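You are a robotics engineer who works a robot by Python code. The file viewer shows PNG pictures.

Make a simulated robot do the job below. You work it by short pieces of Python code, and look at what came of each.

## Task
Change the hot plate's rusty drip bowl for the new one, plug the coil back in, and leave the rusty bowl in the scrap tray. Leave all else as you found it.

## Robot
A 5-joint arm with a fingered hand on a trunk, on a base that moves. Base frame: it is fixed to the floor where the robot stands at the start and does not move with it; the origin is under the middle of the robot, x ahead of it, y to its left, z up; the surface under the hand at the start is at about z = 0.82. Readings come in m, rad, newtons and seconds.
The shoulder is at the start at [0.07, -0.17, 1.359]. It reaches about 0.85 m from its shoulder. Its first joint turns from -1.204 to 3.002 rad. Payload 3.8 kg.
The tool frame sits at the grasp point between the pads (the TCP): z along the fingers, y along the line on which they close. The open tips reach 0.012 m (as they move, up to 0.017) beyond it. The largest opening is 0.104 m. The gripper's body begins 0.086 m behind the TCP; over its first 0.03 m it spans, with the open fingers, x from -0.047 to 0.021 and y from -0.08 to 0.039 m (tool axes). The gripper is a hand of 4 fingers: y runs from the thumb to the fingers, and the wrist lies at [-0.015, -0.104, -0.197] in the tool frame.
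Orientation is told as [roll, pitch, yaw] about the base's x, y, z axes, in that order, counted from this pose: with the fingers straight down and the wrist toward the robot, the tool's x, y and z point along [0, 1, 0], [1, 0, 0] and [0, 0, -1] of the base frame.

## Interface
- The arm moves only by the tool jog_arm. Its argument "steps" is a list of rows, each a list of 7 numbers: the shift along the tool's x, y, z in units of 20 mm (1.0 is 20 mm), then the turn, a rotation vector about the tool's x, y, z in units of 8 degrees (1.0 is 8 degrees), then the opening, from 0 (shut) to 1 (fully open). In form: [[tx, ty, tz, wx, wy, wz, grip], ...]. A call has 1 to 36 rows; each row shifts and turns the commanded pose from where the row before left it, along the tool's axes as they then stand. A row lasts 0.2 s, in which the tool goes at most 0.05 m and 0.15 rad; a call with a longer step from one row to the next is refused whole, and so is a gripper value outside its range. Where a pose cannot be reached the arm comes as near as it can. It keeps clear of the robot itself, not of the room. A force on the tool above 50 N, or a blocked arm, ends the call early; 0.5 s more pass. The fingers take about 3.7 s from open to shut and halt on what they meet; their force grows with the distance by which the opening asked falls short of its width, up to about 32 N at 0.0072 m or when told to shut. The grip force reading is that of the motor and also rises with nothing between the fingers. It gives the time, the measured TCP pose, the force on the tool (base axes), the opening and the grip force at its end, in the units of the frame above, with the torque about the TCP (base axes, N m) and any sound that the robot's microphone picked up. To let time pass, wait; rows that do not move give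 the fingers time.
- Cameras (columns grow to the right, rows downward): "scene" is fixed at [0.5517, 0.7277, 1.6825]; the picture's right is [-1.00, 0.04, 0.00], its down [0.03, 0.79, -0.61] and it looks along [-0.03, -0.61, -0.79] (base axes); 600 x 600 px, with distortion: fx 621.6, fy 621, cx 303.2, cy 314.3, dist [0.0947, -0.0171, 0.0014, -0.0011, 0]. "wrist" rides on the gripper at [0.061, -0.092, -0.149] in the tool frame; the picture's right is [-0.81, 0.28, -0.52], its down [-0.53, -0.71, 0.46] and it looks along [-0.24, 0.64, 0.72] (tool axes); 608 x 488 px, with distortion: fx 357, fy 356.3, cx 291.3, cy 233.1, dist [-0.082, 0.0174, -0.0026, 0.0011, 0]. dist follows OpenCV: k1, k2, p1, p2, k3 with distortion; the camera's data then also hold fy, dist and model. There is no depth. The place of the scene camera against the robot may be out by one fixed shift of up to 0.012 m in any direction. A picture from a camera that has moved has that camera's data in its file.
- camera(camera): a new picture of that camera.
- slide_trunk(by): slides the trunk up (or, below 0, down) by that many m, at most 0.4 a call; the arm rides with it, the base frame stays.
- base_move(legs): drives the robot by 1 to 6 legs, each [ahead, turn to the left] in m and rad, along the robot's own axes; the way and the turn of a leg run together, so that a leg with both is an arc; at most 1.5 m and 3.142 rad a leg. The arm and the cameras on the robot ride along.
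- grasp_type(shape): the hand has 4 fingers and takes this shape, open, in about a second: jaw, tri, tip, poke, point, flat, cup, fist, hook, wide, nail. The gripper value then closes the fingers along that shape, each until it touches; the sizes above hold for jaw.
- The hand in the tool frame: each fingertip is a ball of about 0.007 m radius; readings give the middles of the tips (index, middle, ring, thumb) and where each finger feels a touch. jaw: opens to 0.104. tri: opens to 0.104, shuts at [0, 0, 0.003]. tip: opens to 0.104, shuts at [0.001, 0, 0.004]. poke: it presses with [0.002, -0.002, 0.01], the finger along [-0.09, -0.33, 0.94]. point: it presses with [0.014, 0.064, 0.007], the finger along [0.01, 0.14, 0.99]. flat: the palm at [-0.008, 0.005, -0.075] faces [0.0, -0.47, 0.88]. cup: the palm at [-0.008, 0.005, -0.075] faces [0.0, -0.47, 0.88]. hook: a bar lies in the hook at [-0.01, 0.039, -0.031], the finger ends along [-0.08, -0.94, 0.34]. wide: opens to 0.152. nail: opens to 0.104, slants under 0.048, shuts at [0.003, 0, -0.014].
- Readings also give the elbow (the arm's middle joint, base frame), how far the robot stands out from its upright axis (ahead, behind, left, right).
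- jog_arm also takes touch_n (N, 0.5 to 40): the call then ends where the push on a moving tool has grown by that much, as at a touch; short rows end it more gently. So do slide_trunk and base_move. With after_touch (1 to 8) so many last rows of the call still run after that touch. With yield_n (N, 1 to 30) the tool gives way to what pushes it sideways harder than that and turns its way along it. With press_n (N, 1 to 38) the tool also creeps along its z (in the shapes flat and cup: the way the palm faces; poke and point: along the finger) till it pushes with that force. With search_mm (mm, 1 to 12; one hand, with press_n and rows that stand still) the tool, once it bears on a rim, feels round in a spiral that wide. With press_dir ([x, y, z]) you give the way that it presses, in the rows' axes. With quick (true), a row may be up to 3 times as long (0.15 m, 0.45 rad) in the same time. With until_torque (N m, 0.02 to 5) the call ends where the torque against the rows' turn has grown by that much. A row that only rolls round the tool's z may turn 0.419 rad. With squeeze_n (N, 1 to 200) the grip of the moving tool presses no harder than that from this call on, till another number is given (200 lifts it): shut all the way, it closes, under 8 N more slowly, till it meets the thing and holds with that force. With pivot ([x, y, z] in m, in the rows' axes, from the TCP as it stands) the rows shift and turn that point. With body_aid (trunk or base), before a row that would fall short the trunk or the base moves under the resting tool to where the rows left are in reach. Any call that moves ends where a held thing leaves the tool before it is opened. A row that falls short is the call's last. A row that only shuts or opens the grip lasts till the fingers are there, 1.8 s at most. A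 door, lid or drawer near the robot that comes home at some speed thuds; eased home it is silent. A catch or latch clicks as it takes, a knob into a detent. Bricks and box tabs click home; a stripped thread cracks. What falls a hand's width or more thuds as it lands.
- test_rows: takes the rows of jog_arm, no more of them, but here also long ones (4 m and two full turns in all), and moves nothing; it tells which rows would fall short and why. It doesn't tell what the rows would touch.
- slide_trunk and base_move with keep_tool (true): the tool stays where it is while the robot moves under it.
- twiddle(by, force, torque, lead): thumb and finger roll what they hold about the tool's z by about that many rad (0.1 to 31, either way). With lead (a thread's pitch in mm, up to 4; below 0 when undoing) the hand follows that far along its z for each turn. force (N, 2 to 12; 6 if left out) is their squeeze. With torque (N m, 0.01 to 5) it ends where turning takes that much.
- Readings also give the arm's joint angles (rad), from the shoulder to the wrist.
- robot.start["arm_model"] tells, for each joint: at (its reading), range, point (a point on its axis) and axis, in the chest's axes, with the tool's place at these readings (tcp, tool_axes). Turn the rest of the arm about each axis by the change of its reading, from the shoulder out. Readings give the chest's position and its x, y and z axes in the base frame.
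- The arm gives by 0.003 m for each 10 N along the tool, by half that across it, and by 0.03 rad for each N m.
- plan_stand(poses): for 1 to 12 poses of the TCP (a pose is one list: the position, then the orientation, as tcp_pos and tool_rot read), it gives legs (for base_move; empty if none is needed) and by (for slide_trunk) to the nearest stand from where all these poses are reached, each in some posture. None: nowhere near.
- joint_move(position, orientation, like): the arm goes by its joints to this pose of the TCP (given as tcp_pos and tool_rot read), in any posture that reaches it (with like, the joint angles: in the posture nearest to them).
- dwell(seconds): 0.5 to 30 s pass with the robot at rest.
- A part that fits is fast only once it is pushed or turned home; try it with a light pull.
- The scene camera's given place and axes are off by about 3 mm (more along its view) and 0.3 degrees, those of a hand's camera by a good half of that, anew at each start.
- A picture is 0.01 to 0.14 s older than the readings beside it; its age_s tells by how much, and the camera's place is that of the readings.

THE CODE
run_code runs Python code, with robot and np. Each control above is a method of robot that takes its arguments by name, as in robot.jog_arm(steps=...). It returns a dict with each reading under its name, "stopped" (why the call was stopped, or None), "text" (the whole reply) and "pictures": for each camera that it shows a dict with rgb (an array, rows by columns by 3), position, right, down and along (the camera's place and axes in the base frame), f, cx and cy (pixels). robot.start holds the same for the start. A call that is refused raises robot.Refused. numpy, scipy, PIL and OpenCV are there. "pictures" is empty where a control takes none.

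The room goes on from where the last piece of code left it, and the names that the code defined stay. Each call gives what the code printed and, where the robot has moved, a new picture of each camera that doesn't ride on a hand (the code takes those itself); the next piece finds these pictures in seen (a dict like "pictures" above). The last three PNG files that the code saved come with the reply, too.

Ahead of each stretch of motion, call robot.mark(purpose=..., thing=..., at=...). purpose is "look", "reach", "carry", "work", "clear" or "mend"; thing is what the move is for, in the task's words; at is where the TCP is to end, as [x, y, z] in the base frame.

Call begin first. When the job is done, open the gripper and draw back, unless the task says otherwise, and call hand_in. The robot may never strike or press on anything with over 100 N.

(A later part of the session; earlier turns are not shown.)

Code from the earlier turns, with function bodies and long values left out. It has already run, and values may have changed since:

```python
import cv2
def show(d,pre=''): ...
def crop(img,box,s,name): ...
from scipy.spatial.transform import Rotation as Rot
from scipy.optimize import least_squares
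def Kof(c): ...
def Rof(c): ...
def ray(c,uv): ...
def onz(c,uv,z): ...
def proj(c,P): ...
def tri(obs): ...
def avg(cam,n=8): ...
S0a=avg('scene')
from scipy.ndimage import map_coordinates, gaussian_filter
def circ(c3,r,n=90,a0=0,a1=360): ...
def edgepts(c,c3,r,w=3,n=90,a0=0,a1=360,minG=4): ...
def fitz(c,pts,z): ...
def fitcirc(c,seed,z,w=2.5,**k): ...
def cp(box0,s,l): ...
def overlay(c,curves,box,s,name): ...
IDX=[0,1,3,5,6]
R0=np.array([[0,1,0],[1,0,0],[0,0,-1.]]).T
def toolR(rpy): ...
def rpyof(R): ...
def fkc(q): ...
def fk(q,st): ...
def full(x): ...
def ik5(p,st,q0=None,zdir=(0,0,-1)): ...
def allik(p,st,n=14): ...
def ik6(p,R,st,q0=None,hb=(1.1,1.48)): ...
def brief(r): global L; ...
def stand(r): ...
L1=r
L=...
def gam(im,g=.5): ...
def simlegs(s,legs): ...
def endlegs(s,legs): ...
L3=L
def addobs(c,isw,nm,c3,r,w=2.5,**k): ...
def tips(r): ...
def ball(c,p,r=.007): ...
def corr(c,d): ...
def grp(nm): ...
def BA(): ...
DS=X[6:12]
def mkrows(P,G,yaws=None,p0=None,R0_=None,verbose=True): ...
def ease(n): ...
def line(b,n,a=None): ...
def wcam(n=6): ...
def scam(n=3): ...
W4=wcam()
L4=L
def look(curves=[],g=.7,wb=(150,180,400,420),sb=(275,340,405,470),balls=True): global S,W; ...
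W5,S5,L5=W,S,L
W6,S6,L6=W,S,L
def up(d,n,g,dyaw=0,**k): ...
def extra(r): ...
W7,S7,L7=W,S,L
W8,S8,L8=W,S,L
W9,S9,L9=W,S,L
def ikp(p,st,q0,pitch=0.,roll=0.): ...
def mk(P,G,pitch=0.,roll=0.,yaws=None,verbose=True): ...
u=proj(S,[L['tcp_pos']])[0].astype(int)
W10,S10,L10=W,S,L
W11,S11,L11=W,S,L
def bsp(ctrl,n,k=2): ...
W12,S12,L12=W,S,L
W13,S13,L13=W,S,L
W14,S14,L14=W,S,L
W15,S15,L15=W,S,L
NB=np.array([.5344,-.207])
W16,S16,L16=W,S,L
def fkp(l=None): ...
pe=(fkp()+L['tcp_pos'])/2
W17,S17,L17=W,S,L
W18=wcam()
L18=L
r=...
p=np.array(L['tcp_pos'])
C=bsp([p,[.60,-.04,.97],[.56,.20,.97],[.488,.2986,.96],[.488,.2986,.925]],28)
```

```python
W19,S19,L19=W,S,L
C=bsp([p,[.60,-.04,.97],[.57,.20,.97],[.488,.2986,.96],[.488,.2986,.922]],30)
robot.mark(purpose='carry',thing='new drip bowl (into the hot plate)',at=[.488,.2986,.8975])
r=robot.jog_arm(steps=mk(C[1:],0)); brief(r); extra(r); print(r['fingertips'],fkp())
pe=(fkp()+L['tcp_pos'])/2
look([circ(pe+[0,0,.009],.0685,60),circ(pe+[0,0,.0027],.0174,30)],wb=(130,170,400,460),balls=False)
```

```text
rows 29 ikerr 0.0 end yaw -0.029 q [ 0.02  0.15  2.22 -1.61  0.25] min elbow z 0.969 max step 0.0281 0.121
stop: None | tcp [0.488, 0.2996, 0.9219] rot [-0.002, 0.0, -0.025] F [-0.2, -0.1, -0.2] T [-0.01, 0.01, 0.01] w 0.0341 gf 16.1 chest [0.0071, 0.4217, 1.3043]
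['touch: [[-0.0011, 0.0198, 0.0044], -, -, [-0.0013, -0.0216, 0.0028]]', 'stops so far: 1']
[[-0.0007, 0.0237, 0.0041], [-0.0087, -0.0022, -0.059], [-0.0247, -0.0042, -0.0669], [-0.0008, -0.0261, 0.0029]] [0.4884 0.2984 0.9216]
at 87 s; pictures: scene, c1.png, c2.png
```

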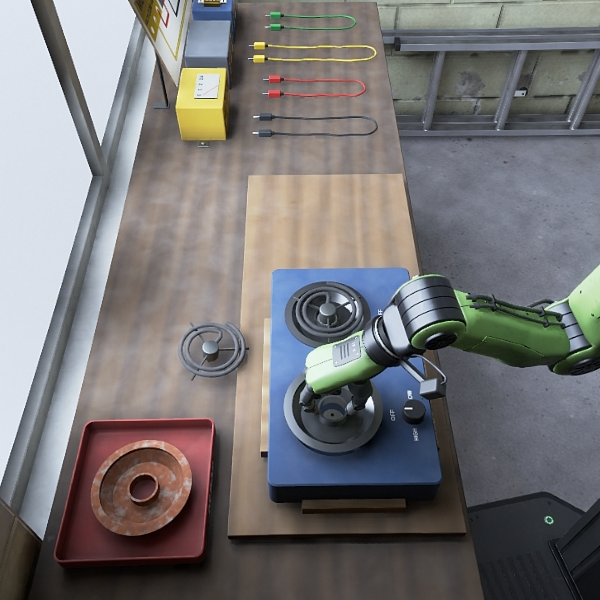

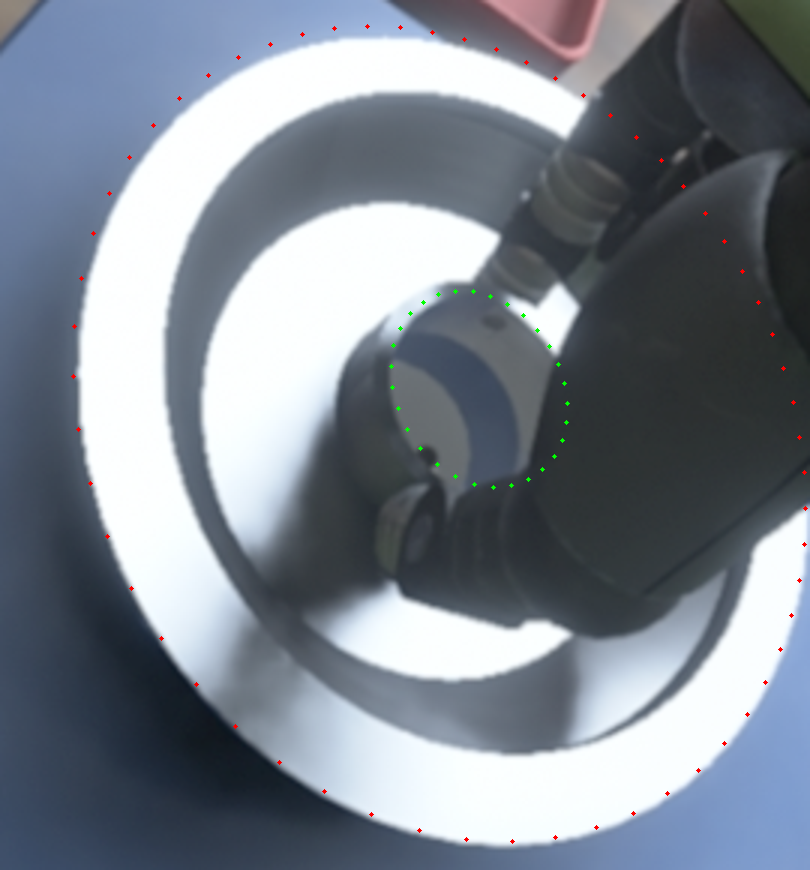

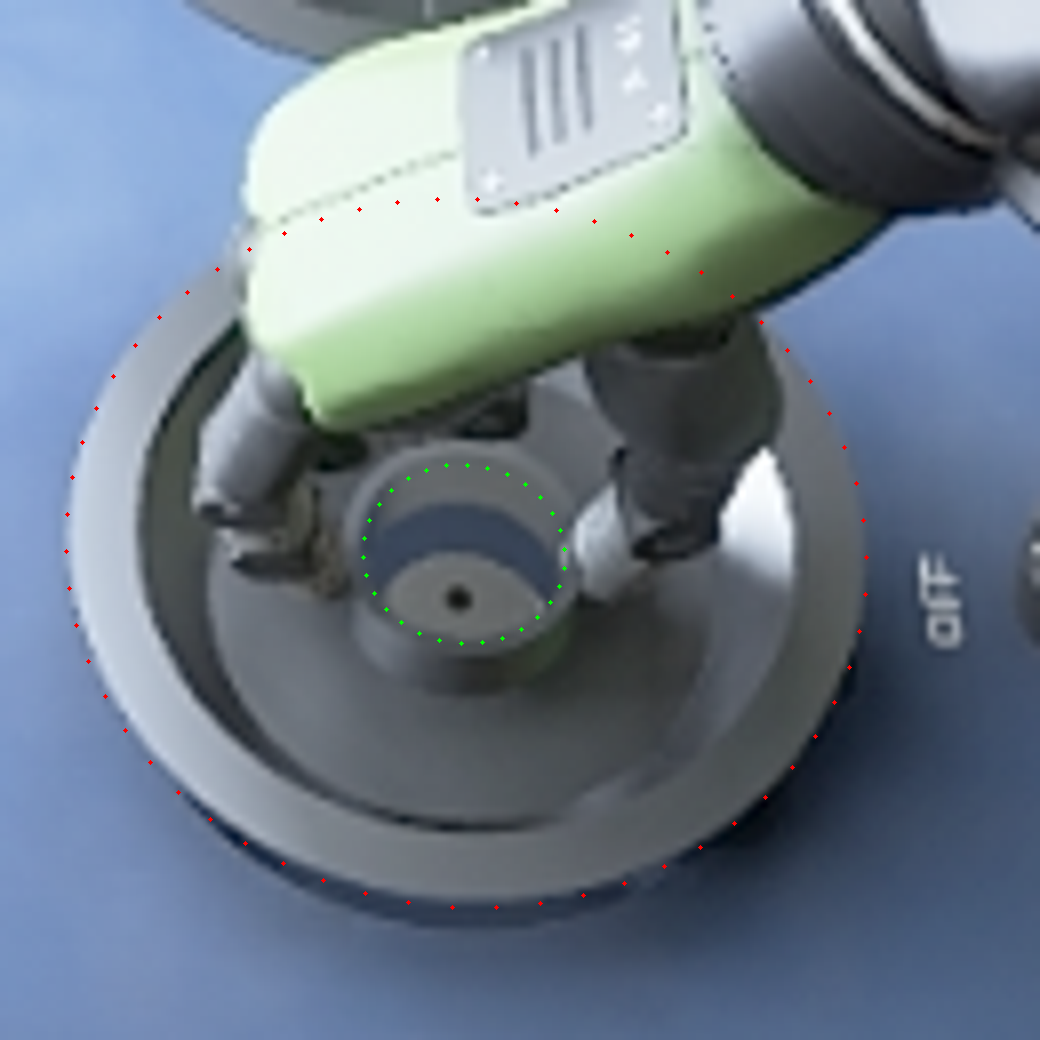

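```python
W20,S20,L20=W,S,L
p=np.array(L['tcp_pos'])
zs=[.918,.915,.9125,.910,.9075,.905,.9025,.9005,.899,.8975,.896,.8945,.893]
robot.mark(purpose='carry',thing='new drip bowl (into the hot plate)',at=[.488,.2998,.897])
r=robot.jog_arm(steps=mk([[p[0]+.0002,p[1]+.001,z] for z in zs],0),touch_n=3); brief(r); extra(r); print(r['fingertips'],fkp())
look([circ([.488,.2986,.906],.0685,60),circ([.488,.2986,.8996],.0174,30)],wb=(130,170,400,460),balls=False)
```

```text
rows 13 ikerr 0.0 end yaw -0.01 q [-0.03  0.14  2.15 -1.49  0.24] min elbow z 0.968 max step 0.004 0.004
stop: stopped in row 12: the force on the tool changed by as much as was asked; the commanded pose now lies on the row's line, as far along as the tool got | tcp [0.4886, 0.3001, 0.8975] rot [0.001, -0.001, -0.017] F [-1.5, -0.2, 1.2] T [-0.03, 0.04, -0.02] w 0.0341 gf 16.1 chest [0.0069, 0.4218, 1.3043]
['touch: [[-0.0007, 0.0194, 0.004], -, -, [-0.0005, -0.0214, 0.003]]', 'stops so far: 1', "stopped in row 12: the force on the tool changed by as much as was asked; the commanded pose now lies on the row's line, as far along as the tool got"]
[[-0.0007, 0.0237, 0.0041], [-0.0087, -0.0022, -0.059], [-0.0247, -0.0042, -0.0669], [-0.0018, -0.0239, 0.004]] [0.4896 0.3006 0.8984]
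at 90 s; pictures: scene, c1.png, c2.png
```

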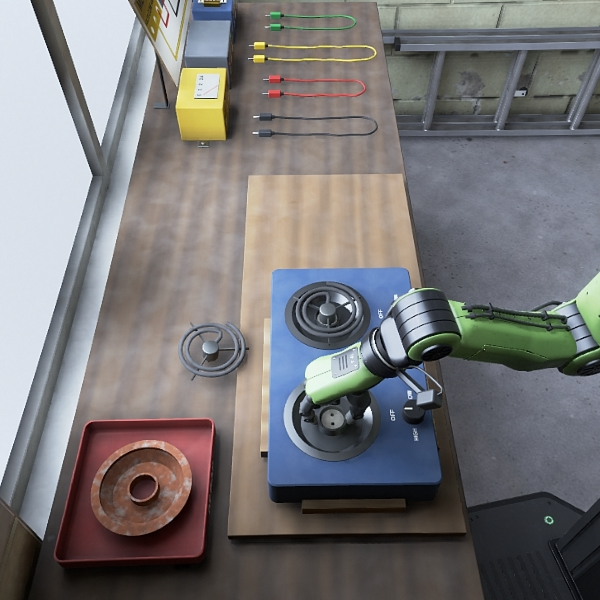

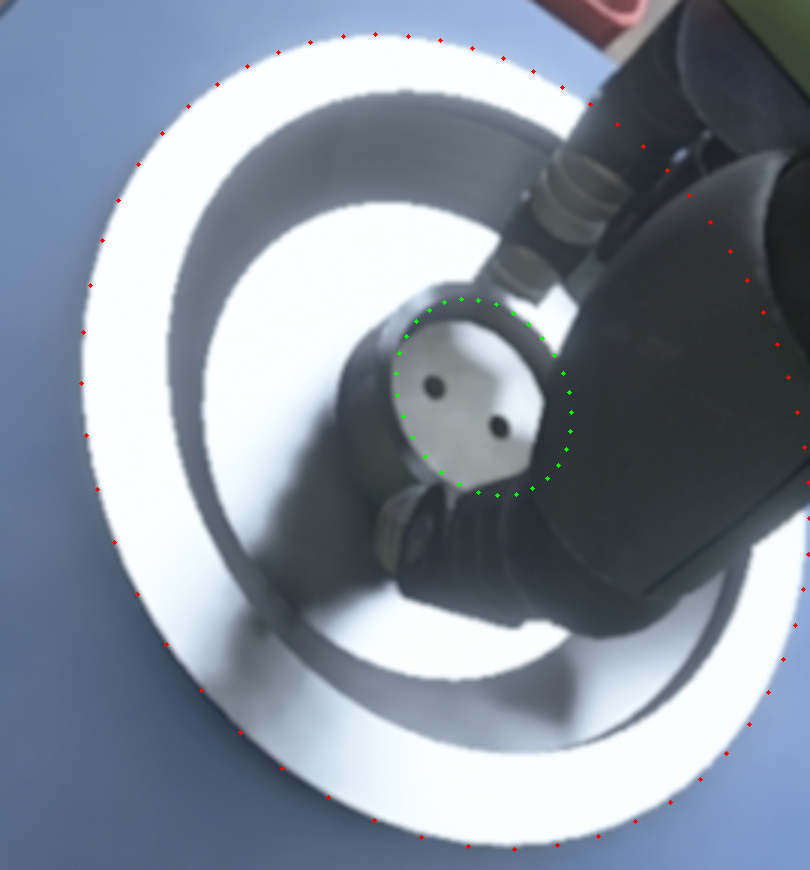

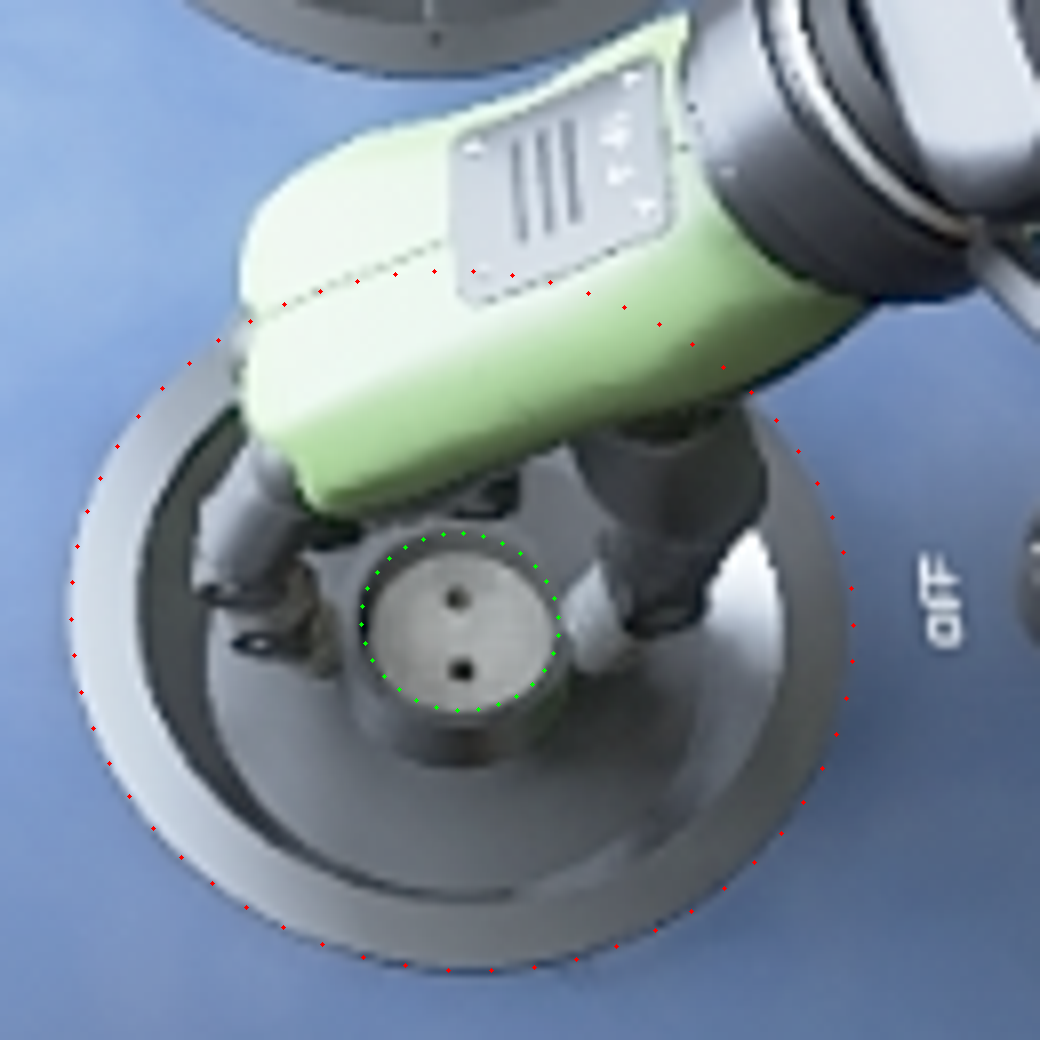

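```python
W21,S21,L21=W,S,L
prs=[(W4,L4),(W5,L5),(W6,L6),(W7,L7),(W8,L8),(W9,L9),(W10,L10),(W11,L11),(W12,L12),(W13,L13),(W14,L14),(W15,L15),(W16,L16),(W17,L17),(W18,L18),(W19,L19),(W20,L20),(W21,L21)]
def Rfk(l): return fk(np.array(l['joint angles']),stand(l))[1]
def pose(l): return (fkp(l)+l['tcp_pos'])/2, Rot.from_matrix([Rfk(l),toolR(l['tool_rot'])]).mean().as_matrix()
hp=np.array([pose(l)[1].T@(w['position']-pose(l)[0]) for w,l in prs]); HP=hp.mean(0); print(HP,hp.std(0))
HR=Rot.from_matrix([Rof(w)@pose(l)[1] for w,l in prs]).mean().as_matrix()
print('fk vs cam',np.std([w['position']-fkp(l)-pose(l)[1]@HP for w,l in prs],0),'tcp vs cam',np.std([w['position']-l['tcp_pos']-pose(l)[1]@HP for w,l in prs],0),'fk vs tcp',np.std([fkp(l)-l['tcp_pos'] for w,l in prs],0))
def best(w,l):
    p,R=pose(l); p=(2*p+w['position']-R@HP)/3
    c=dict(w); c['position']=p+R@HP; c['right'],c['down'],c['along']=HR@R.T; c['tp']=p;c['tR']=R; return c
def coilgeo(g):
    r0,r1,zc,rt,zs,rs,rh=g
    t=np.linspace(.02,.985,130); ph=-np.pi/2+t*4*np.pi; r=r0+(r1-r0)*t
    P=[np.c_[r*np.cos(ph),r*np.sin(ph),0*t+zc]]; Tn=[np.gradient(P[0],axis=0)]; Rr=[0*t+rt]
    for a in (90,210,330):
        d=np.array([np.cos(np.radians(a)),np.sin(np.radians(a)),0]); s=np.array([.02,.023,.026,.0585,.0595,.0605,.0615])
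        P.append(np.outer(s,d)+[0,0,zs]);Tn.append(np.tile(d,(len(s),1)));Rr.append(0*s+rs)
    P,Tn,Rr=np.vstack(P),np.vstack(Tn),np.concatenate(Rr)
    P,Tn,Rr=np.r_[P,P],np.r_[Tn,Tn],np.r_[Rr,-Rr]
    h=circ([0,0,0],rh,30); return np.r_[P,h],np.r_[Tn,np.cross([0,0,1],h)],np.r_[Rr,np.zeros(30)]
def cR(x): return Rot.from_euler('xyz',x[3:6]).as_matrix()
def sil(c,x,g):
    P,Tn,Rr=coilgeo(g); R=cR(x); P=P@R.T+x[:3]; Tn=Tn@R.T; Tn/=np.linalg.norm(Tn,axis=1,keepdims=True)
    n=np.cross(Tn,P-c['position']); n/=np.linalg.norm(n,axis=1,keepdims=True); return P+n*Rr[:,None],Tn
def findedges(c,x,g,w):
    Q,Tn=sil(c,x,g); uv=proj(c,Q); t=proj(c,Q+Tn*1e-4)-uv; nn=np.c_[t[:,1],-t[:,0]]; nn/=np.linalg.norm(nn,axis=1,keepdims=True)
    s=np.arange(-w,w+.01,.1); q=uv[:,None]+s[None,:,None]*nn[:,None]; img=c['rgb'].astype(float)
    v=np.stack([map_coordinates(img[...,k],[q[...,1],q[...,0]],order=1,mode='nearest') for k in range(3)],-1)
    G=np.linalg.norm(gaussian_filter(np.gradient(v,axis=1),(0,4,0),mode='nearest'),axis=2)*10; i=G.argmax(1); ok=(G.max(1)>5)&(i>0)&(i<len(s)-1)
    for poly in c.get('mask',[]): ok&=np.array([cv2.pointPolygonTest(np.array(poly,np.float32),(float(a),float(b)),False)<0 for a,b in uv])
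    return q[np.arange(len(i)),i],nn,ok
def fitcoil(cams,x,g,free_g=False,ws=(3,2,1.5,1.2)):
    x=np.array(x,float);g=np.array(g,float)
    for w in ws:
        ed=[findedges(c,x,g,w if c['rgb'].shape[0]==488 else min(w,1.5)) for c in cams]
        def f(v):
            gg=v[6:] if free_g else g
            return np.concatenate([(((proj(c,sil(c,v,gg)[0])-e)*n).sum(1))[ok] for c,(e,n,ok) in zip(cams,ed)])
        r=least_squares(f,np.r_[x,g] if free_g else x,loss='cauchy',f_scale=.35,x_scale=np.r_[[1e-3]*3,[.02]*3,[1e-3]*(7 if free_g else 0)]); x=r.x[:6]
        if free_g: g=r.x[6:]
    return x,g,(len(r.fun),round(float(np.median(abs(r.fun))),2))
WM=[[(255,322),(270,308),(304,308),(310,275),(335,235),(400,200),(420,330),(378,362),(335,380),(290,372),(256,355)],[(278,272),(300,230),(330,190),(370,200),(335,260),(308,282)]]
def wm(c,m=WM): c=dict(c);c['mask']=m;return c
G0=[.032,.056,-.0045,.0036,-.0103,.0017,.0124]
xs,GC,e=fitcoil([wm(best(W5,L5),[[(255,330),(305,325),(310,275),(335,235),(400,200),(420,330),(378,370),(335,385),(290,378),(256,365)],WM[1]]),wm(best(W6,L6)),corr(S0a,DS)],[.488,.2986,.918,0,0,-.028],G0,True); print(xs,GC,e)
def inhand(c,x): return c['tR'].T@(x[:3]-c['tp']), np.degrees(Rot.from_matrix(R0@c['tR'].T@cR(x)).as_euler('xyz'))
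for nm,w,l in (('6',W6,L6),('8',W8,L8),('9',W9,L9),('10',W10,L10),('11',W11,L11)):
    c=wm(best(w,l)); e0=rpyof(c['tR']); x0=np.r_[c['tp']-c['tR'][:,2]*.005,e0+[0,0,-.028]]
    x,_,e=fitcoil([c],x0,GC); print(nm,x,e,inhand(c,x))
xp,_,e=fitcoil([S21],x,GC,ws=(1.5,1.5,1.5,1.2,1.2)); print('parked',xp,e)
overlay(S21,[sil(S21,xp,GC)[0]],(u[0]-50,u[1]-50,u[0]+50,u[1]+50),10,'c1.png')
overlay(c,[sil(c,x,GC)[0]],(150,190,400,450),4,'c2.png')
```

```text
[ 0.0616 -0.0922 -0.1494] [0.0005 0.0008 0.0007]
fk vs cam [0.0008 0.0007 0.001 ] tcp vs cam [0.0009 0.0005 0.0007] fk vs tcp [0.0008 0.0006 0.0011]
[ 0.4881  0.2987  0.9186 -0.0026 -0.0022 -0.03  ] [ 0.0338  0.0546 -0.0035  0.0035 -0.0111  0.001   0.0124] (498, 0.26)
6 [ 0.488   0.2987  0.9184 -0.001   0.0012 -0.0276] (163, 0.2) (array([-0.0002,  0.0009, -0.0049]), array([-0.1428,  0.051 , -1.518 ]))
8 [ 0.7137  0.1389  0.9603 -0.0071  0.0002 -0.527 ] (184, 0.21) (array([-0.0002,  0.0011, -0.0049]), array([-0.4047, -0.0569, -2.2698]))
9 [ 0.714   0.138   0.857  -0.0071 -0.0002 -0.5132] (177, 0.21) (array([-0.0005,  0.0012, -0.0051]), array([-0.4536, -0.0383, -1.4912]))
10 [ 0.6742  0.1404  0.8576 -0.0101 -0.0905 -0.463 ] (178, 0.2) (array([-0.0006,  0.0011, -0.0051]), array([-0.5545,  0.1524, -0.9898]))
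11 [ 0.6725  0.14    0.8566 -0.029  -0.1926 -0.4724] (83, 0.23) (array([-0.0007,  0.0004, -0.0056]), array([-1.7421, -5.6732, -1.5292]))
parked [ 0.6705  0.1479  0.8697 -0.0107 -0.0886 -0.4522] (201, 0.18)
at 90 s; pictures: c1.png, c2.png
```

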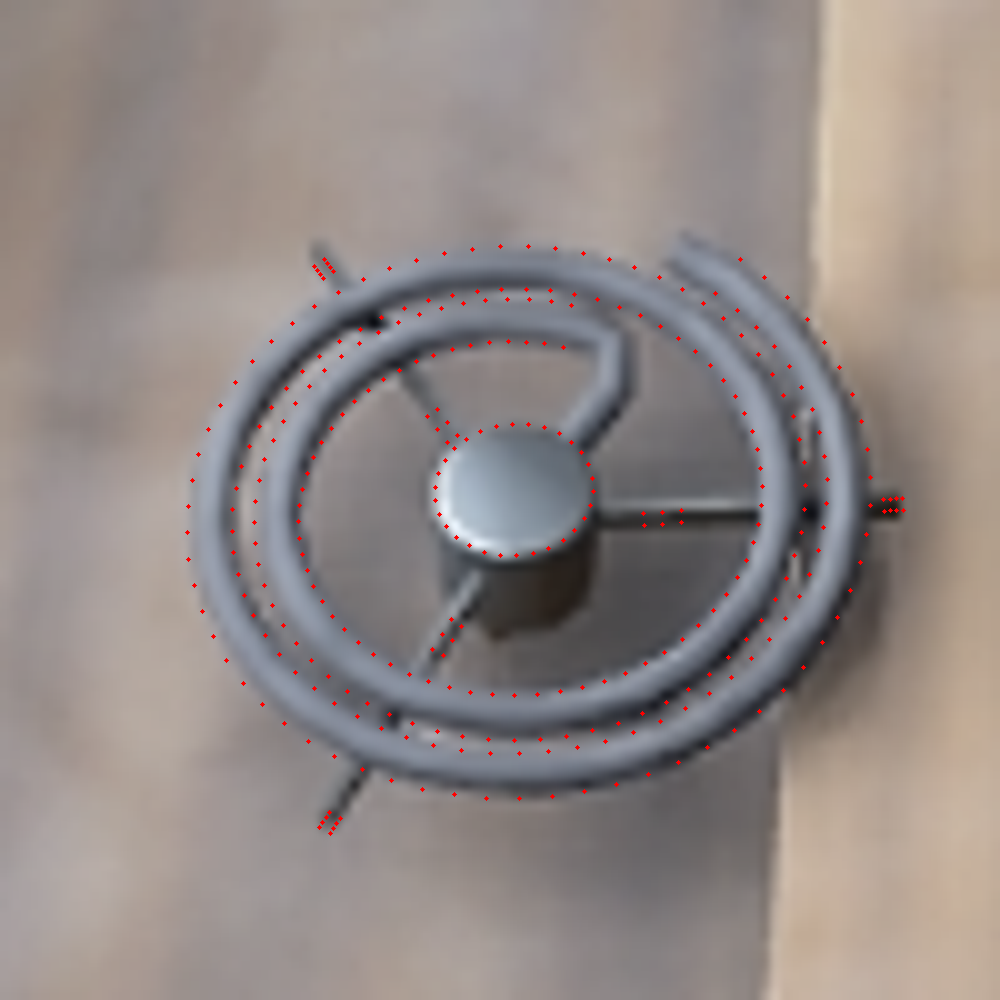

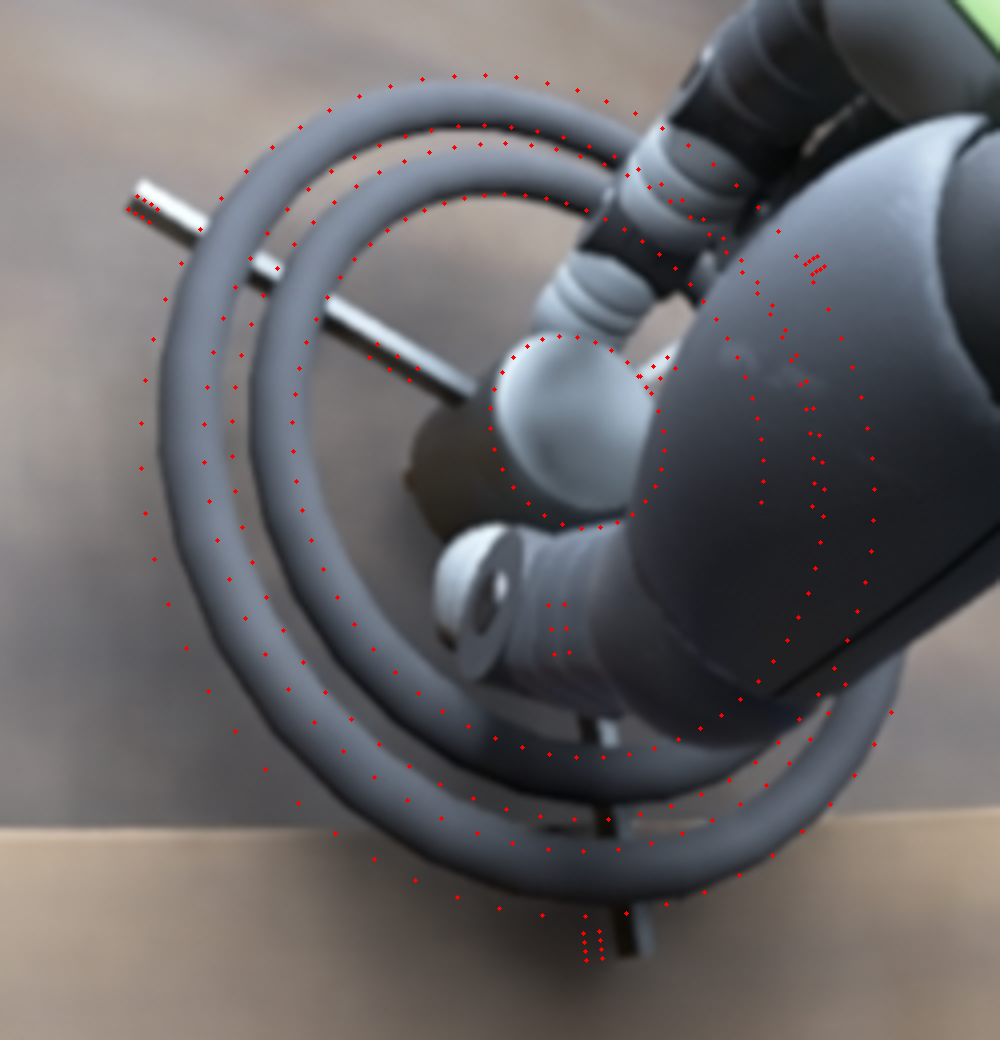

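```python
d=xp[:3]-S21['position']; xp2=xp.copy(); xp2[:3]=S21['position']+d*(.857-S21['position'][2])/d[2]; print(xp2)
x11,_,e=fitcoil([wm(best(W11,L11))],xp2,GC,ws=(5,4,3,2,1.5,1.2)); print(x11,e)
pit=-.097; ax=cR(np.r_[0,0,0,-.005,pit,xp2[5]])[:,2]; hov=xp2[:3]+ax*.018
p=np.array(L['tcp_pos'])
C=bsp([[*p,.48,0],[p[0],p[1],.955,.48,0],[.57,.235,.96,.4,0],[*(xp2[:3]+ax*.10),.31,pit],[*hov,.31,pit]],22)
t=robot.test_rows(steps=mk(np.r_[C[:,:3],[xp2[:3]-ax*.005]],.31,np.r_[C[:,4],pit]))['text']; print(t)
if t.startswith('every'):
    robot.mark(purpose='clear',thing='new drip bowl',at=[p[0],p[1],.95])
    r=robot.jog_arm(steps=[[0,0,0,0,0,0,.48]]); brief(r); extra(r)
    robot.mark(purpose='reach',thing='coil',at=(xp2[:3]-ax*.005).tolist())
    r=robot.jog_arm(steps=mk(C[:,:3],C[:,3],C[:,4])); brief(r); extra(r)
    W=wcam();S=scam(); c=wm(best(W,L),[[(255,325),(305,322),(310,275),(335,235),(400,200),(420,330),(378,370),(335,385),(290,378),(256,365)],WM[1]])
    x,_,e=fitcoil([c,S],xp2,GC,ws=(5,4,3,2,1.5,1.2)); print(x,e,inhand(c,x))
    xw,_,e=fitcoil([c],x,GC); print(xw,e,inhand(c,xw))
    overlay(c,[sil(c,xw,GC)[0]],(150,190,400,450),4,'c1.png'); crop(gam(S['rgb'],.8),(275,365,395,470),9,'c3.png')
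```

```text
[ 0.6725  0.139   0.857  -0.0107 -0.0886 -0.4522]
[ 0.6737  0.1391  0.8569 -0.0038 -0.0836 -0.4439] (171, 0.18)
rows 23 ikerr 0.0 end yaw -0.411 q [ 0.38  0.4   1.32 -1.06  0.56] min elbow z 0.968 max step 0.023 0.056
every row is in reach
fingertips at the last pose, as now bent (base frame): [[0.695, 0.128, 0.851], [0.663, 0.134, 0.911], [0.654, 0.12, 0.918], [0.65, 0.148, 0.847]]
stop: None | tcp [0.4887, 0.3, 0.8974] rot [0.001, -0.001, -0.017] F [0.4, 0.0, 0.1] T [-0.01, -0.01, -0.05] w 0.0493 gf 0.1 chest [0.007, 0.4218, 1.3043]
['mean force: [0.1, 0.08, 0.27]', 'stops so far: 1']
rows 22 ikerr 0.0 end yaw -0.431 q [ 0.38  0.41  1.39 -1.15  0.58] min elbow z 0.968 max step 0.0225 0.056
stop: None | tcp [0.6722, 0.1404, 0.8758] rot [0.001, -0.097, -0.43] F [-0.2, -0.2, 0.4] T [-0.03, -0.01, -0.01] w 0.032 gf 0.0 chest [0.007, 0.4217, 1.3043]
['stops so far: 1']
[ 0.6719  0.1403  0.8572 -0.0042 -0.1331 -0.4417] (375, 0.26) (array([ 0.0004, -0.0009,  0.0188]), array([-0.3608, -2.0855, -0.6216]))
[ 0.6719  0.1403  0.8571 -0.0034 -0.1347 -0.4418] (202, 0.21) (array([ 0.0003, -0.0009,  0.0189]), array([-0.3124, -2.1785, -0.6258]))
at 96 s; pictures: scene, c1.png, c3.png
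```

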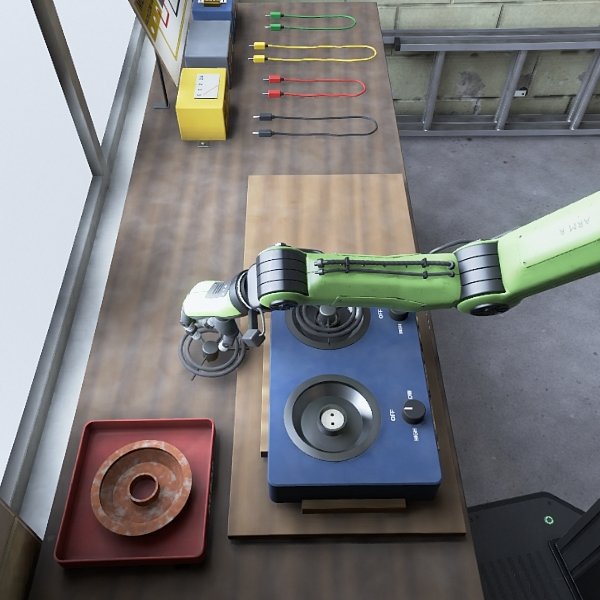

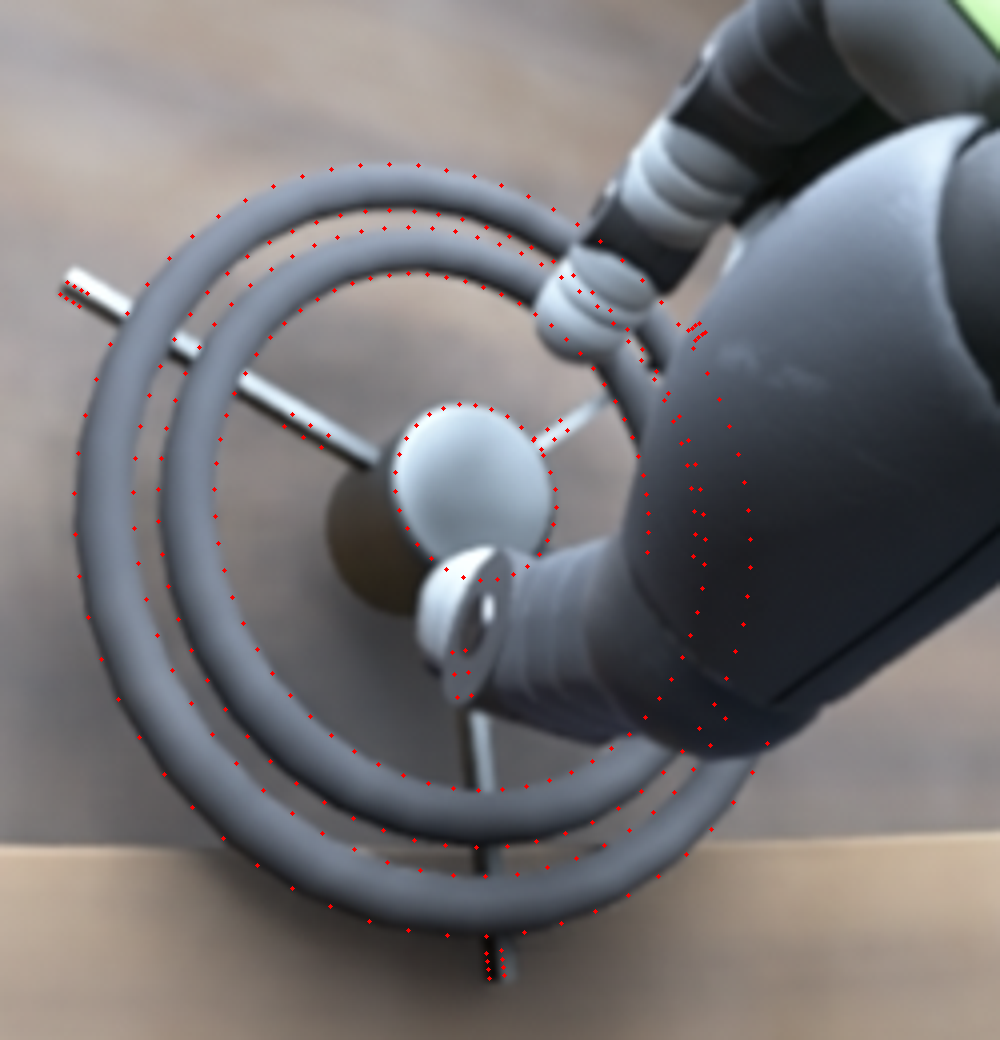

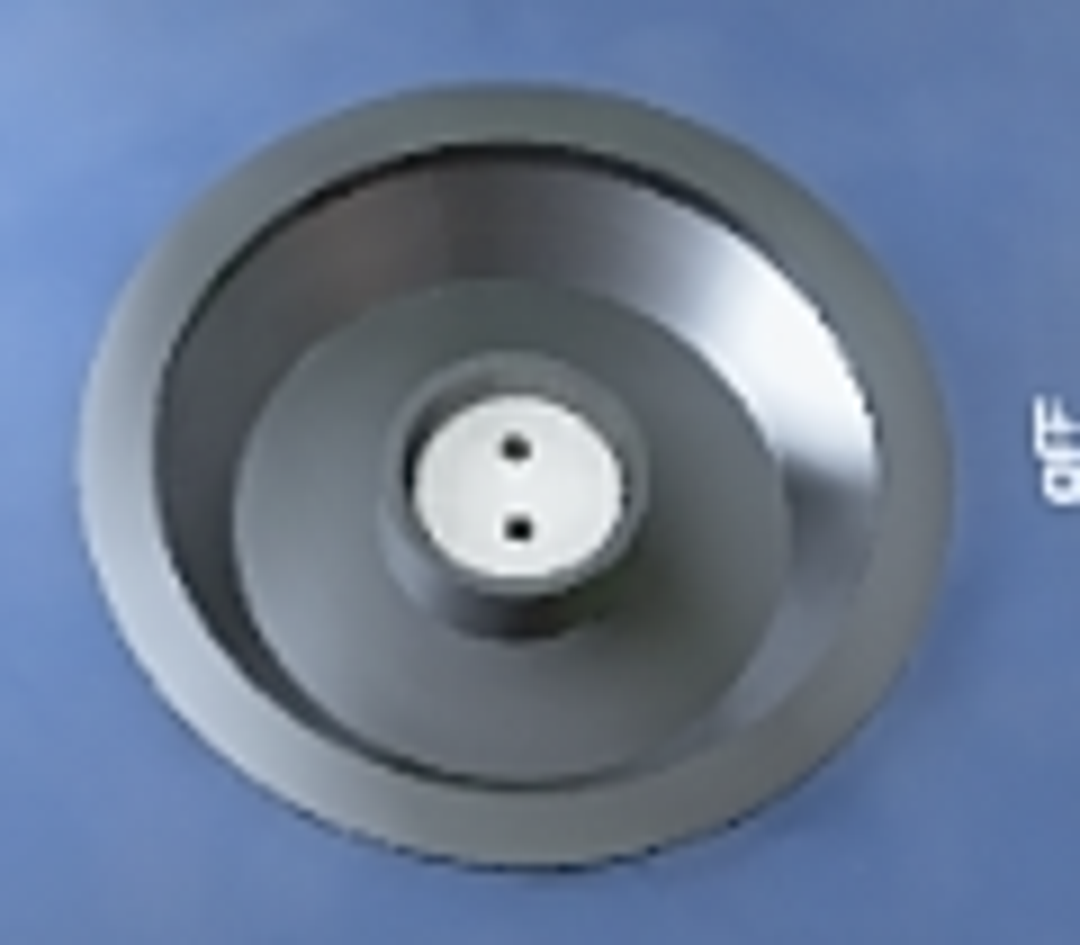

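```python
W22,S22,L22=W,S,L; XP=xw.copy(); pit=-.134
q,e,y,_=ikp(XP[:3],stand(L),L['joint angles'],pit); Rt=toolR([0,pit,y]); off=np.array(L['tcp_pos'])-c['tp']
tg=XP[:3]-Rt@[0,.0013,-.0035]+off; print(tg,y,off)
robot.mark(purpose='reach',thing='coil',at=tg.tolist())
P=bsp([L['tcp_pos'],tg-Rt[:,2]*.014,tg],8)
r=robot.jog_arm(steps=mk(P,.31,np.interp(np.arange(8),[-1,3],[-.097,pit])),touch_n=2); brief(r); extra(r); print(r['fingertips'])
WM2=[[(255,325),(305,322),(310,275),(335,235),(400,200),(420,330),(378,370),(335,385),(290,378),(256,365)],WM[1]]
W=wcam();S=scam(); c=wm(best(W,L),WM2)
xw,_,e=fitcoil([c],XP,GC,ws=(5,4,3,2,1.5,1.2)); print(xw,e,inhand(c,xw))
overlay(c,[sil(c,xw,GC)[0]],(150,190,400,450),4,'c1.png')
```

```text
[0.6725 0.1406 0.8533] -0.3825895400673197 [ 0.0013  0.0001 -0.0001]
rows 8 ikerr 0.0 end yaw -0.378 q [ 0.35  0.4   1.35 -1.03  0.55] min elbow z 1.021 max step 0.0042 0.015
stop: None | tcp [0.6712, 0.1407, 0.8529] rot [-0.002, -0.132, -0.379] F [-0.6, 0.0, 0.2] T [-0.02, 0.01, -0.01] w 0.0322 gf 0.0 chest [0.007, 0.4217, 1.3043]
['stops so far: 1']
[[-0.0007, 0.0232, 0.0047], [-0.0094, -0.0051, -0.0473], [-0.0251, -0.0072, -0.0563], [0.0003, -0.0243, 0.0026]]
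[ 0.6721  0.1402  0.8572 -0.0034 -0.1296 -0.4465] (164, 0.18) (array([ 0.0001,  0.0016, -0.0039]), array([-0.5958,  0.0593, -3.7959]))
at 98 s; pictures: scene, c1.png
```

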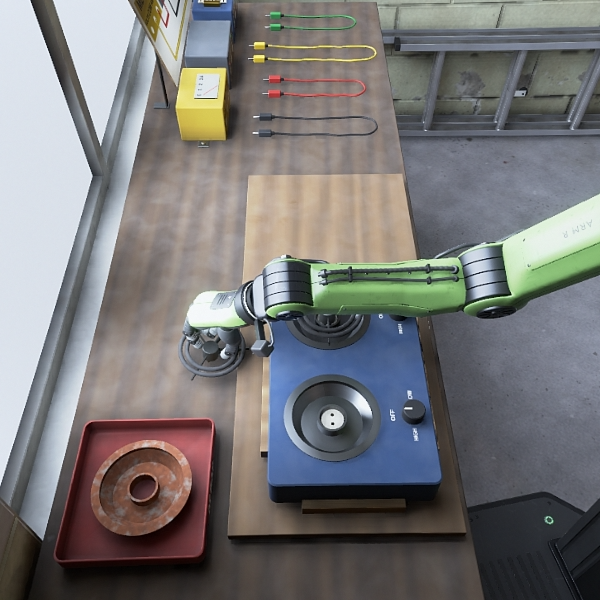

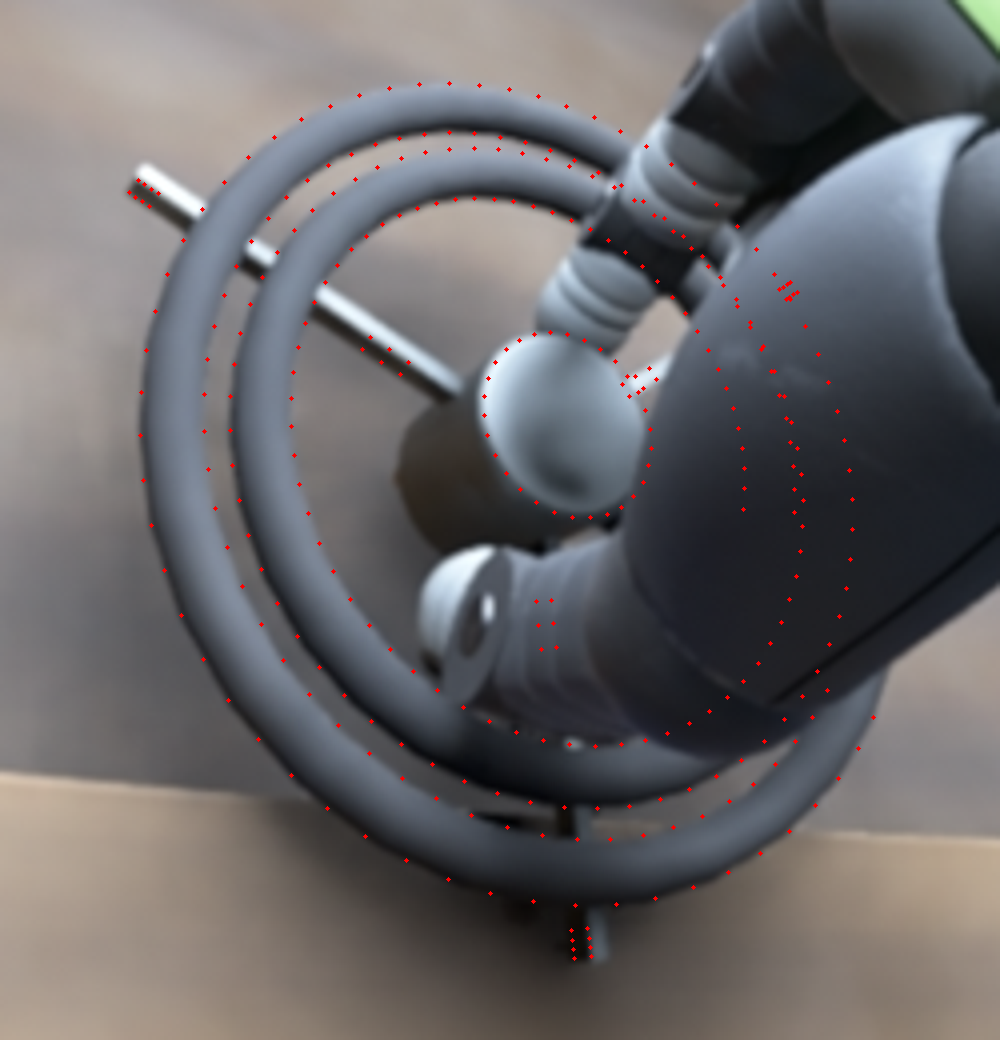

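```python
for h in (1.36,1.40,1.43,1.46,1.48):
    st=stand(L)[:3]+(h,); q,e,y,_=ikp(np.array([.488,.2986,.92]),st,L6['joint angles']); print(h,round(y,3),q[IDX].round(2))
r=robot.jog_arm(steps=[[0,.04,.03,0,0,0,.28],[0,0,0,0,0,0,0],[0,0,0,0,0,0,0]],squeeze_n=200); brief(r); extra(r); print(r['fingertips'])
def coilnow(name='c1.png',usescene=False):
    global W,S,c
    W=wcam();S=scam(); c=wm(best(W,L)); bestr=None
    for dy in (-.06,-.03,0):
      for dx in (-.001,0,.001):
        x0=np.r_[c['tp']+c['tR']@[dx,.001,-.005],rpyof(c['tR'])+[0,0,dy]]
        x,_,e=fitcoil([c],x0,GC,ws=(4,3,2,1.5,1.2))
        if bestr is None or e[0]/(e[1]+.3)>bestr[1][0]/(bestr[1][1]+.3): bestr=(x,e)
    x,e=bestr; print('coil',x,e,inhand(c,x)); cc=dict(c);cc['rgb']=gam(c['rgb'],.75); overlay(cc,[sil(c,x,GC)[0]],(150,190,400,450),4,name); return x
x=coilnow('c1.png')
if .017<r['grip_width']<.026:
    robot.mark(purpose='carry',thing='coil (back to its socket)',at=[.487,.299,.93])
    r=robot.slide_trunk(by=.125); brief(r); extra(r)
    x=coilnow('c2.png')
```

```text
1.36 -0.004 [-0.06  0.14  2.08 -1.38  0.23]
1.4 0.013 [-0.1   0.13  1.97 -1.24  0.22]
1.43 0.025 [-0.11  0.12  1.87 -1.13  0.2 ]
1.46 0.035 [-0.11  0.12  1.77 -1.02  0.19]
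1.48 0.041 [-0.11  0.11  1.7  -0.95  0.18]
stop: None | tcp [0.6724, 0.1409, 0.8531] rot [0.0, -0.132, -0.379] F [-0.1, -0.5, 0.2] T [0.01, -0.02, 0.0] w 0.0221 gf 32.0 chest [0.0071, 0.4217, 1.3043]
['mean force: [-0.05, -0.13, -0.3]', 'touch: [[0.001, 0.0136, 0.0035], -, -, [0.0018, -0.0122, 0.0015]]', 'stops so far: 1']
[[0.0007, 0.0172, 0.0031], [-0.0074, -0.0038, -0.0545], [-0.0251, -0.006, -0.0629], [0.0003, -0.0158, 0.0012]]
coil [ 0.6729  0.1405  0.8574 -0.0088 -0.12   -0.4736] (177, 0.18) (array([ 0.0005,  0.0011, -0.0043]), array([-1.1912,  0.6198, -5.3681]))
stop: None | tcp [0.6722, 0.1394, 0.9769] rot [0.0, -0.13, -0.379] F [0.7, -0.7, -1.1] T [-0.02, -0.02, 0.01] w 0.0221 gf 31.8 chest [0.0077, 0.421, 1.4293]
['touch: [[0.0012, 0.0142, 0.0021], -, -, [0.0006, -0.0117, 0.0028]]', 'stops so far: 1']
coil [ 0.6727  0.1404  0.9817 -0.0097 -0.1234 -0.4295] (184, 0.21) (array([ 0.0006,  0.0007, -0.0044]), array([-0.9086,  0.3906, -2.8581]))
at 101 s; pictures: scene, c1.png, c2.png
```

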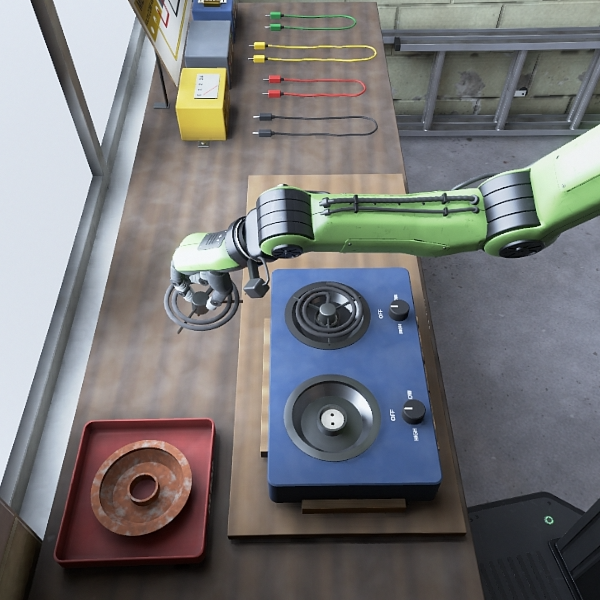

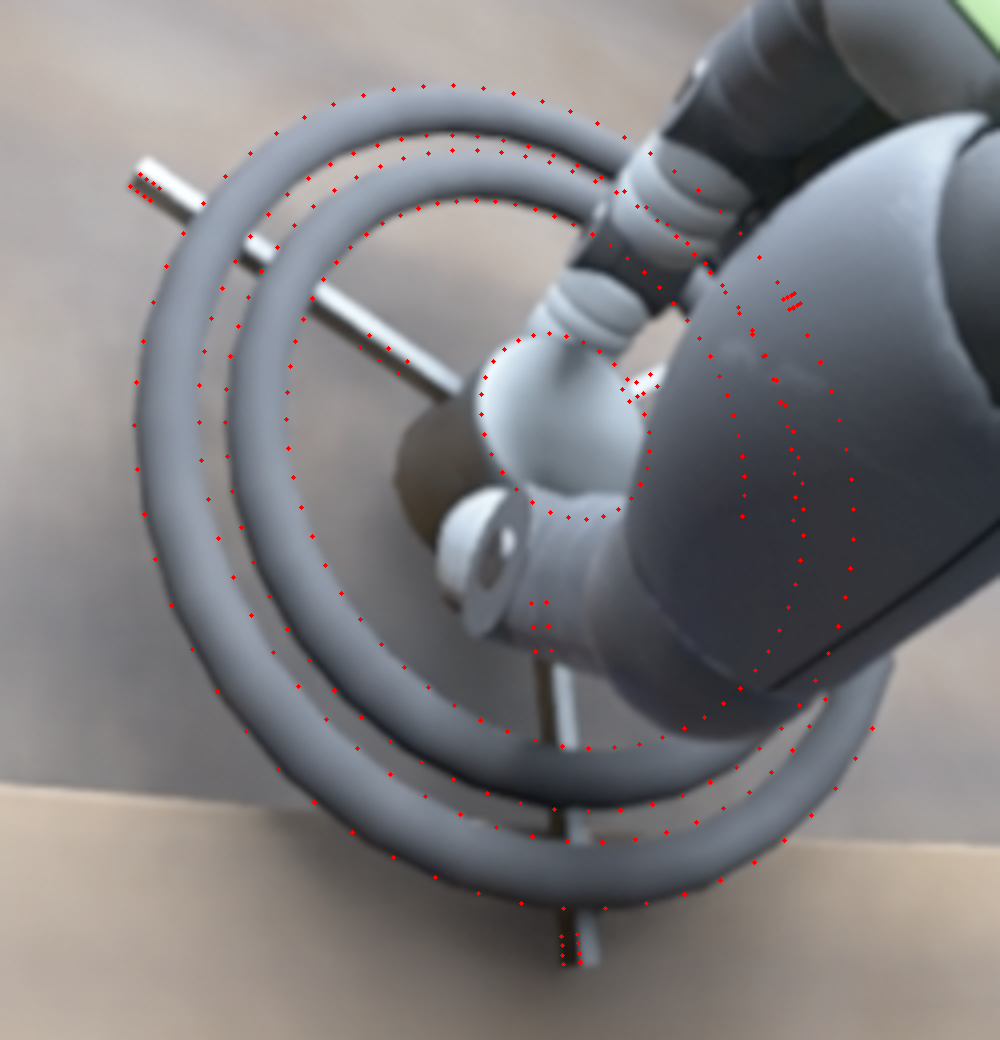

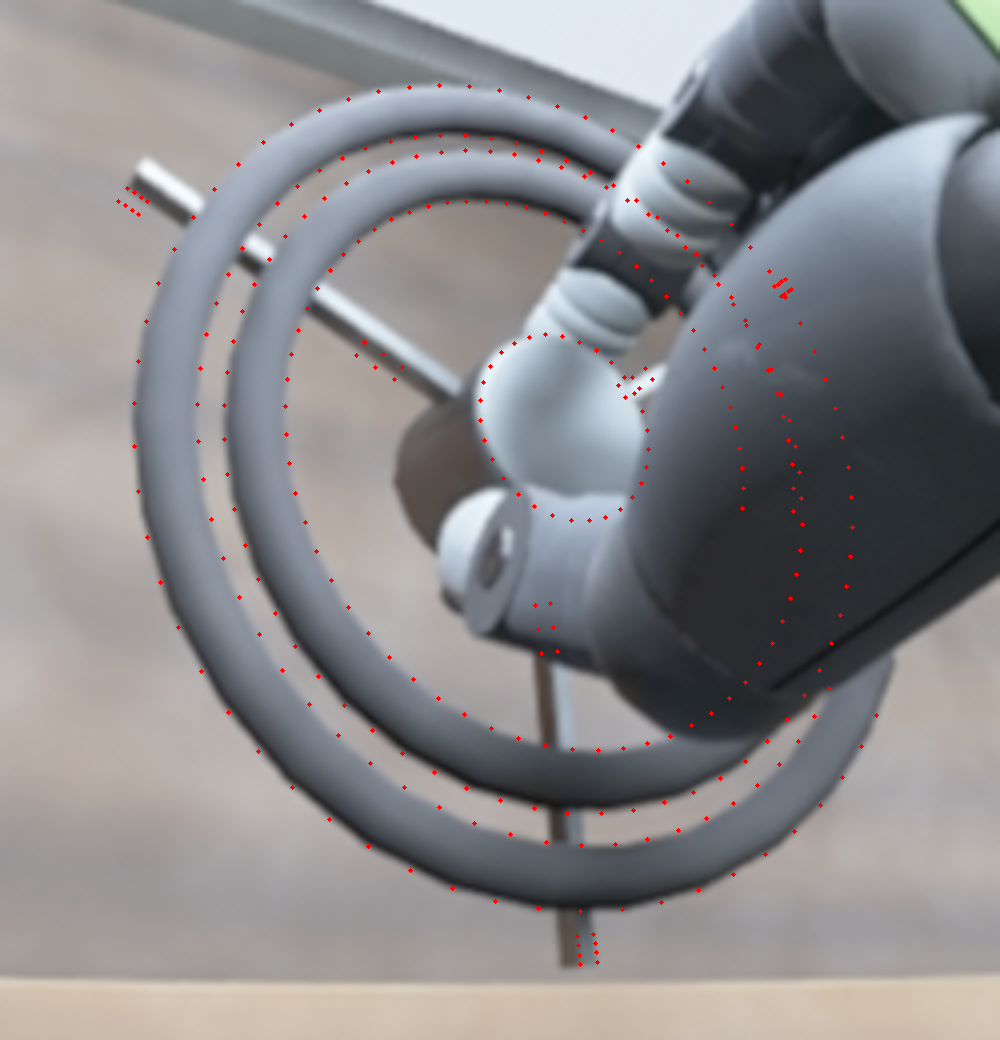

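```python
W23,S23,L23=W,S,L
for ro in (0,.008,.015):
    q,e,y,_=ikp(np.array([.488,.2986,.92]),stand(L),L6['joint angles'],-.007,ro); print(ro,y)
p=np.array(L['tcp_pos']); ro=.010;pi2=-.007
tg=np.array([.4873,.2979,.934])
C=bsp([[*p,-.13,0],[.58,.22,.98,-.07,ro/2],[tg[0],tg[1],.98,pi2,ro],[*tg,pi2,ro]],17)[1:]
rows=mk(C[:,:3],0,C[:,3],C[:,4]); t=robot.test_rows(steps=rows)['text']; print(t)
if t.startswith('every'):
    robot.mark(purpose='carry',thing='coil (back to its socket)',at=tg.tolist())
    r=robot.jog_arm(steps=rows); brief(r); extra(r); print(fkp())
    x=coilnow('c1.png')
    xs2,_,e=fitcoil([c,S],x,GC); print('both',xs2,e)
    xs3,_,e=fitcoil([S],x,GC); d=xs3[:3]-S['position']; print('scene',S['position']+d*(x[2]-S['position'][2])/d[2],xs3,e)
    cc=dict(S);cc['rgb']=gam(S['rgb'],.7); overlay(cc,[sil(S,x,GC)[0]],(275,340,405,470),8,'c2.png')
```

```text
0 0.029188062486357275
0.008 0.017444285896005392
0.015 0.007206927631363311
rows 16 ikerr 0.0 end yaw 0.008 q [-0.11  0.13  1.93 -1.17  0.23] min elbow z 1.092 max step 0.0238 0.045
every row is in reach
fingertips at the last pose, as now bent (base frame): [[0.504, 0.298, 0.931], [0.484, 0.289, 0.992], [0.483, 0.272, 1.0], [0.471, 0.298, 0.932]]
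stop: None | tcp [0.4862, 0.2978, 0.9344] rot [0.008, -0.01, 0.01] F [0.3, 1.1, -1.2] T [-0.03, -0.01, 0.01] w 0.0221 gf 32.3 chest [0.0074, 0.4212, 1.4293]
['touch: [[0.0009, 0.0139, 0.0027], -, -, [0.0005, -0.0123, 0.002]]', 'stops so far: 1']
[0.4875 0.2968 0.9346]
coil [ 0.4876  0.2978  0.9385 -0.0132  0.0109 -0.0928] (152, 0.26) (array([ 0.0006,  0.001 , -0.004 ]), array([-1.2985,  1.1591, -5.8468]))
both [ 0.4874  0.2978  0.9387 -0.0091  0.0139 -0.092 ] (360, 0.24)
scene [0.4872 0.2977 0.9385] [ 0.4875  0.2993  0.9413 -0.0036 -0.0104 -0.0833] (201, 0.19)
at 105 s; pictures: scene, c1.png, c2.png
```

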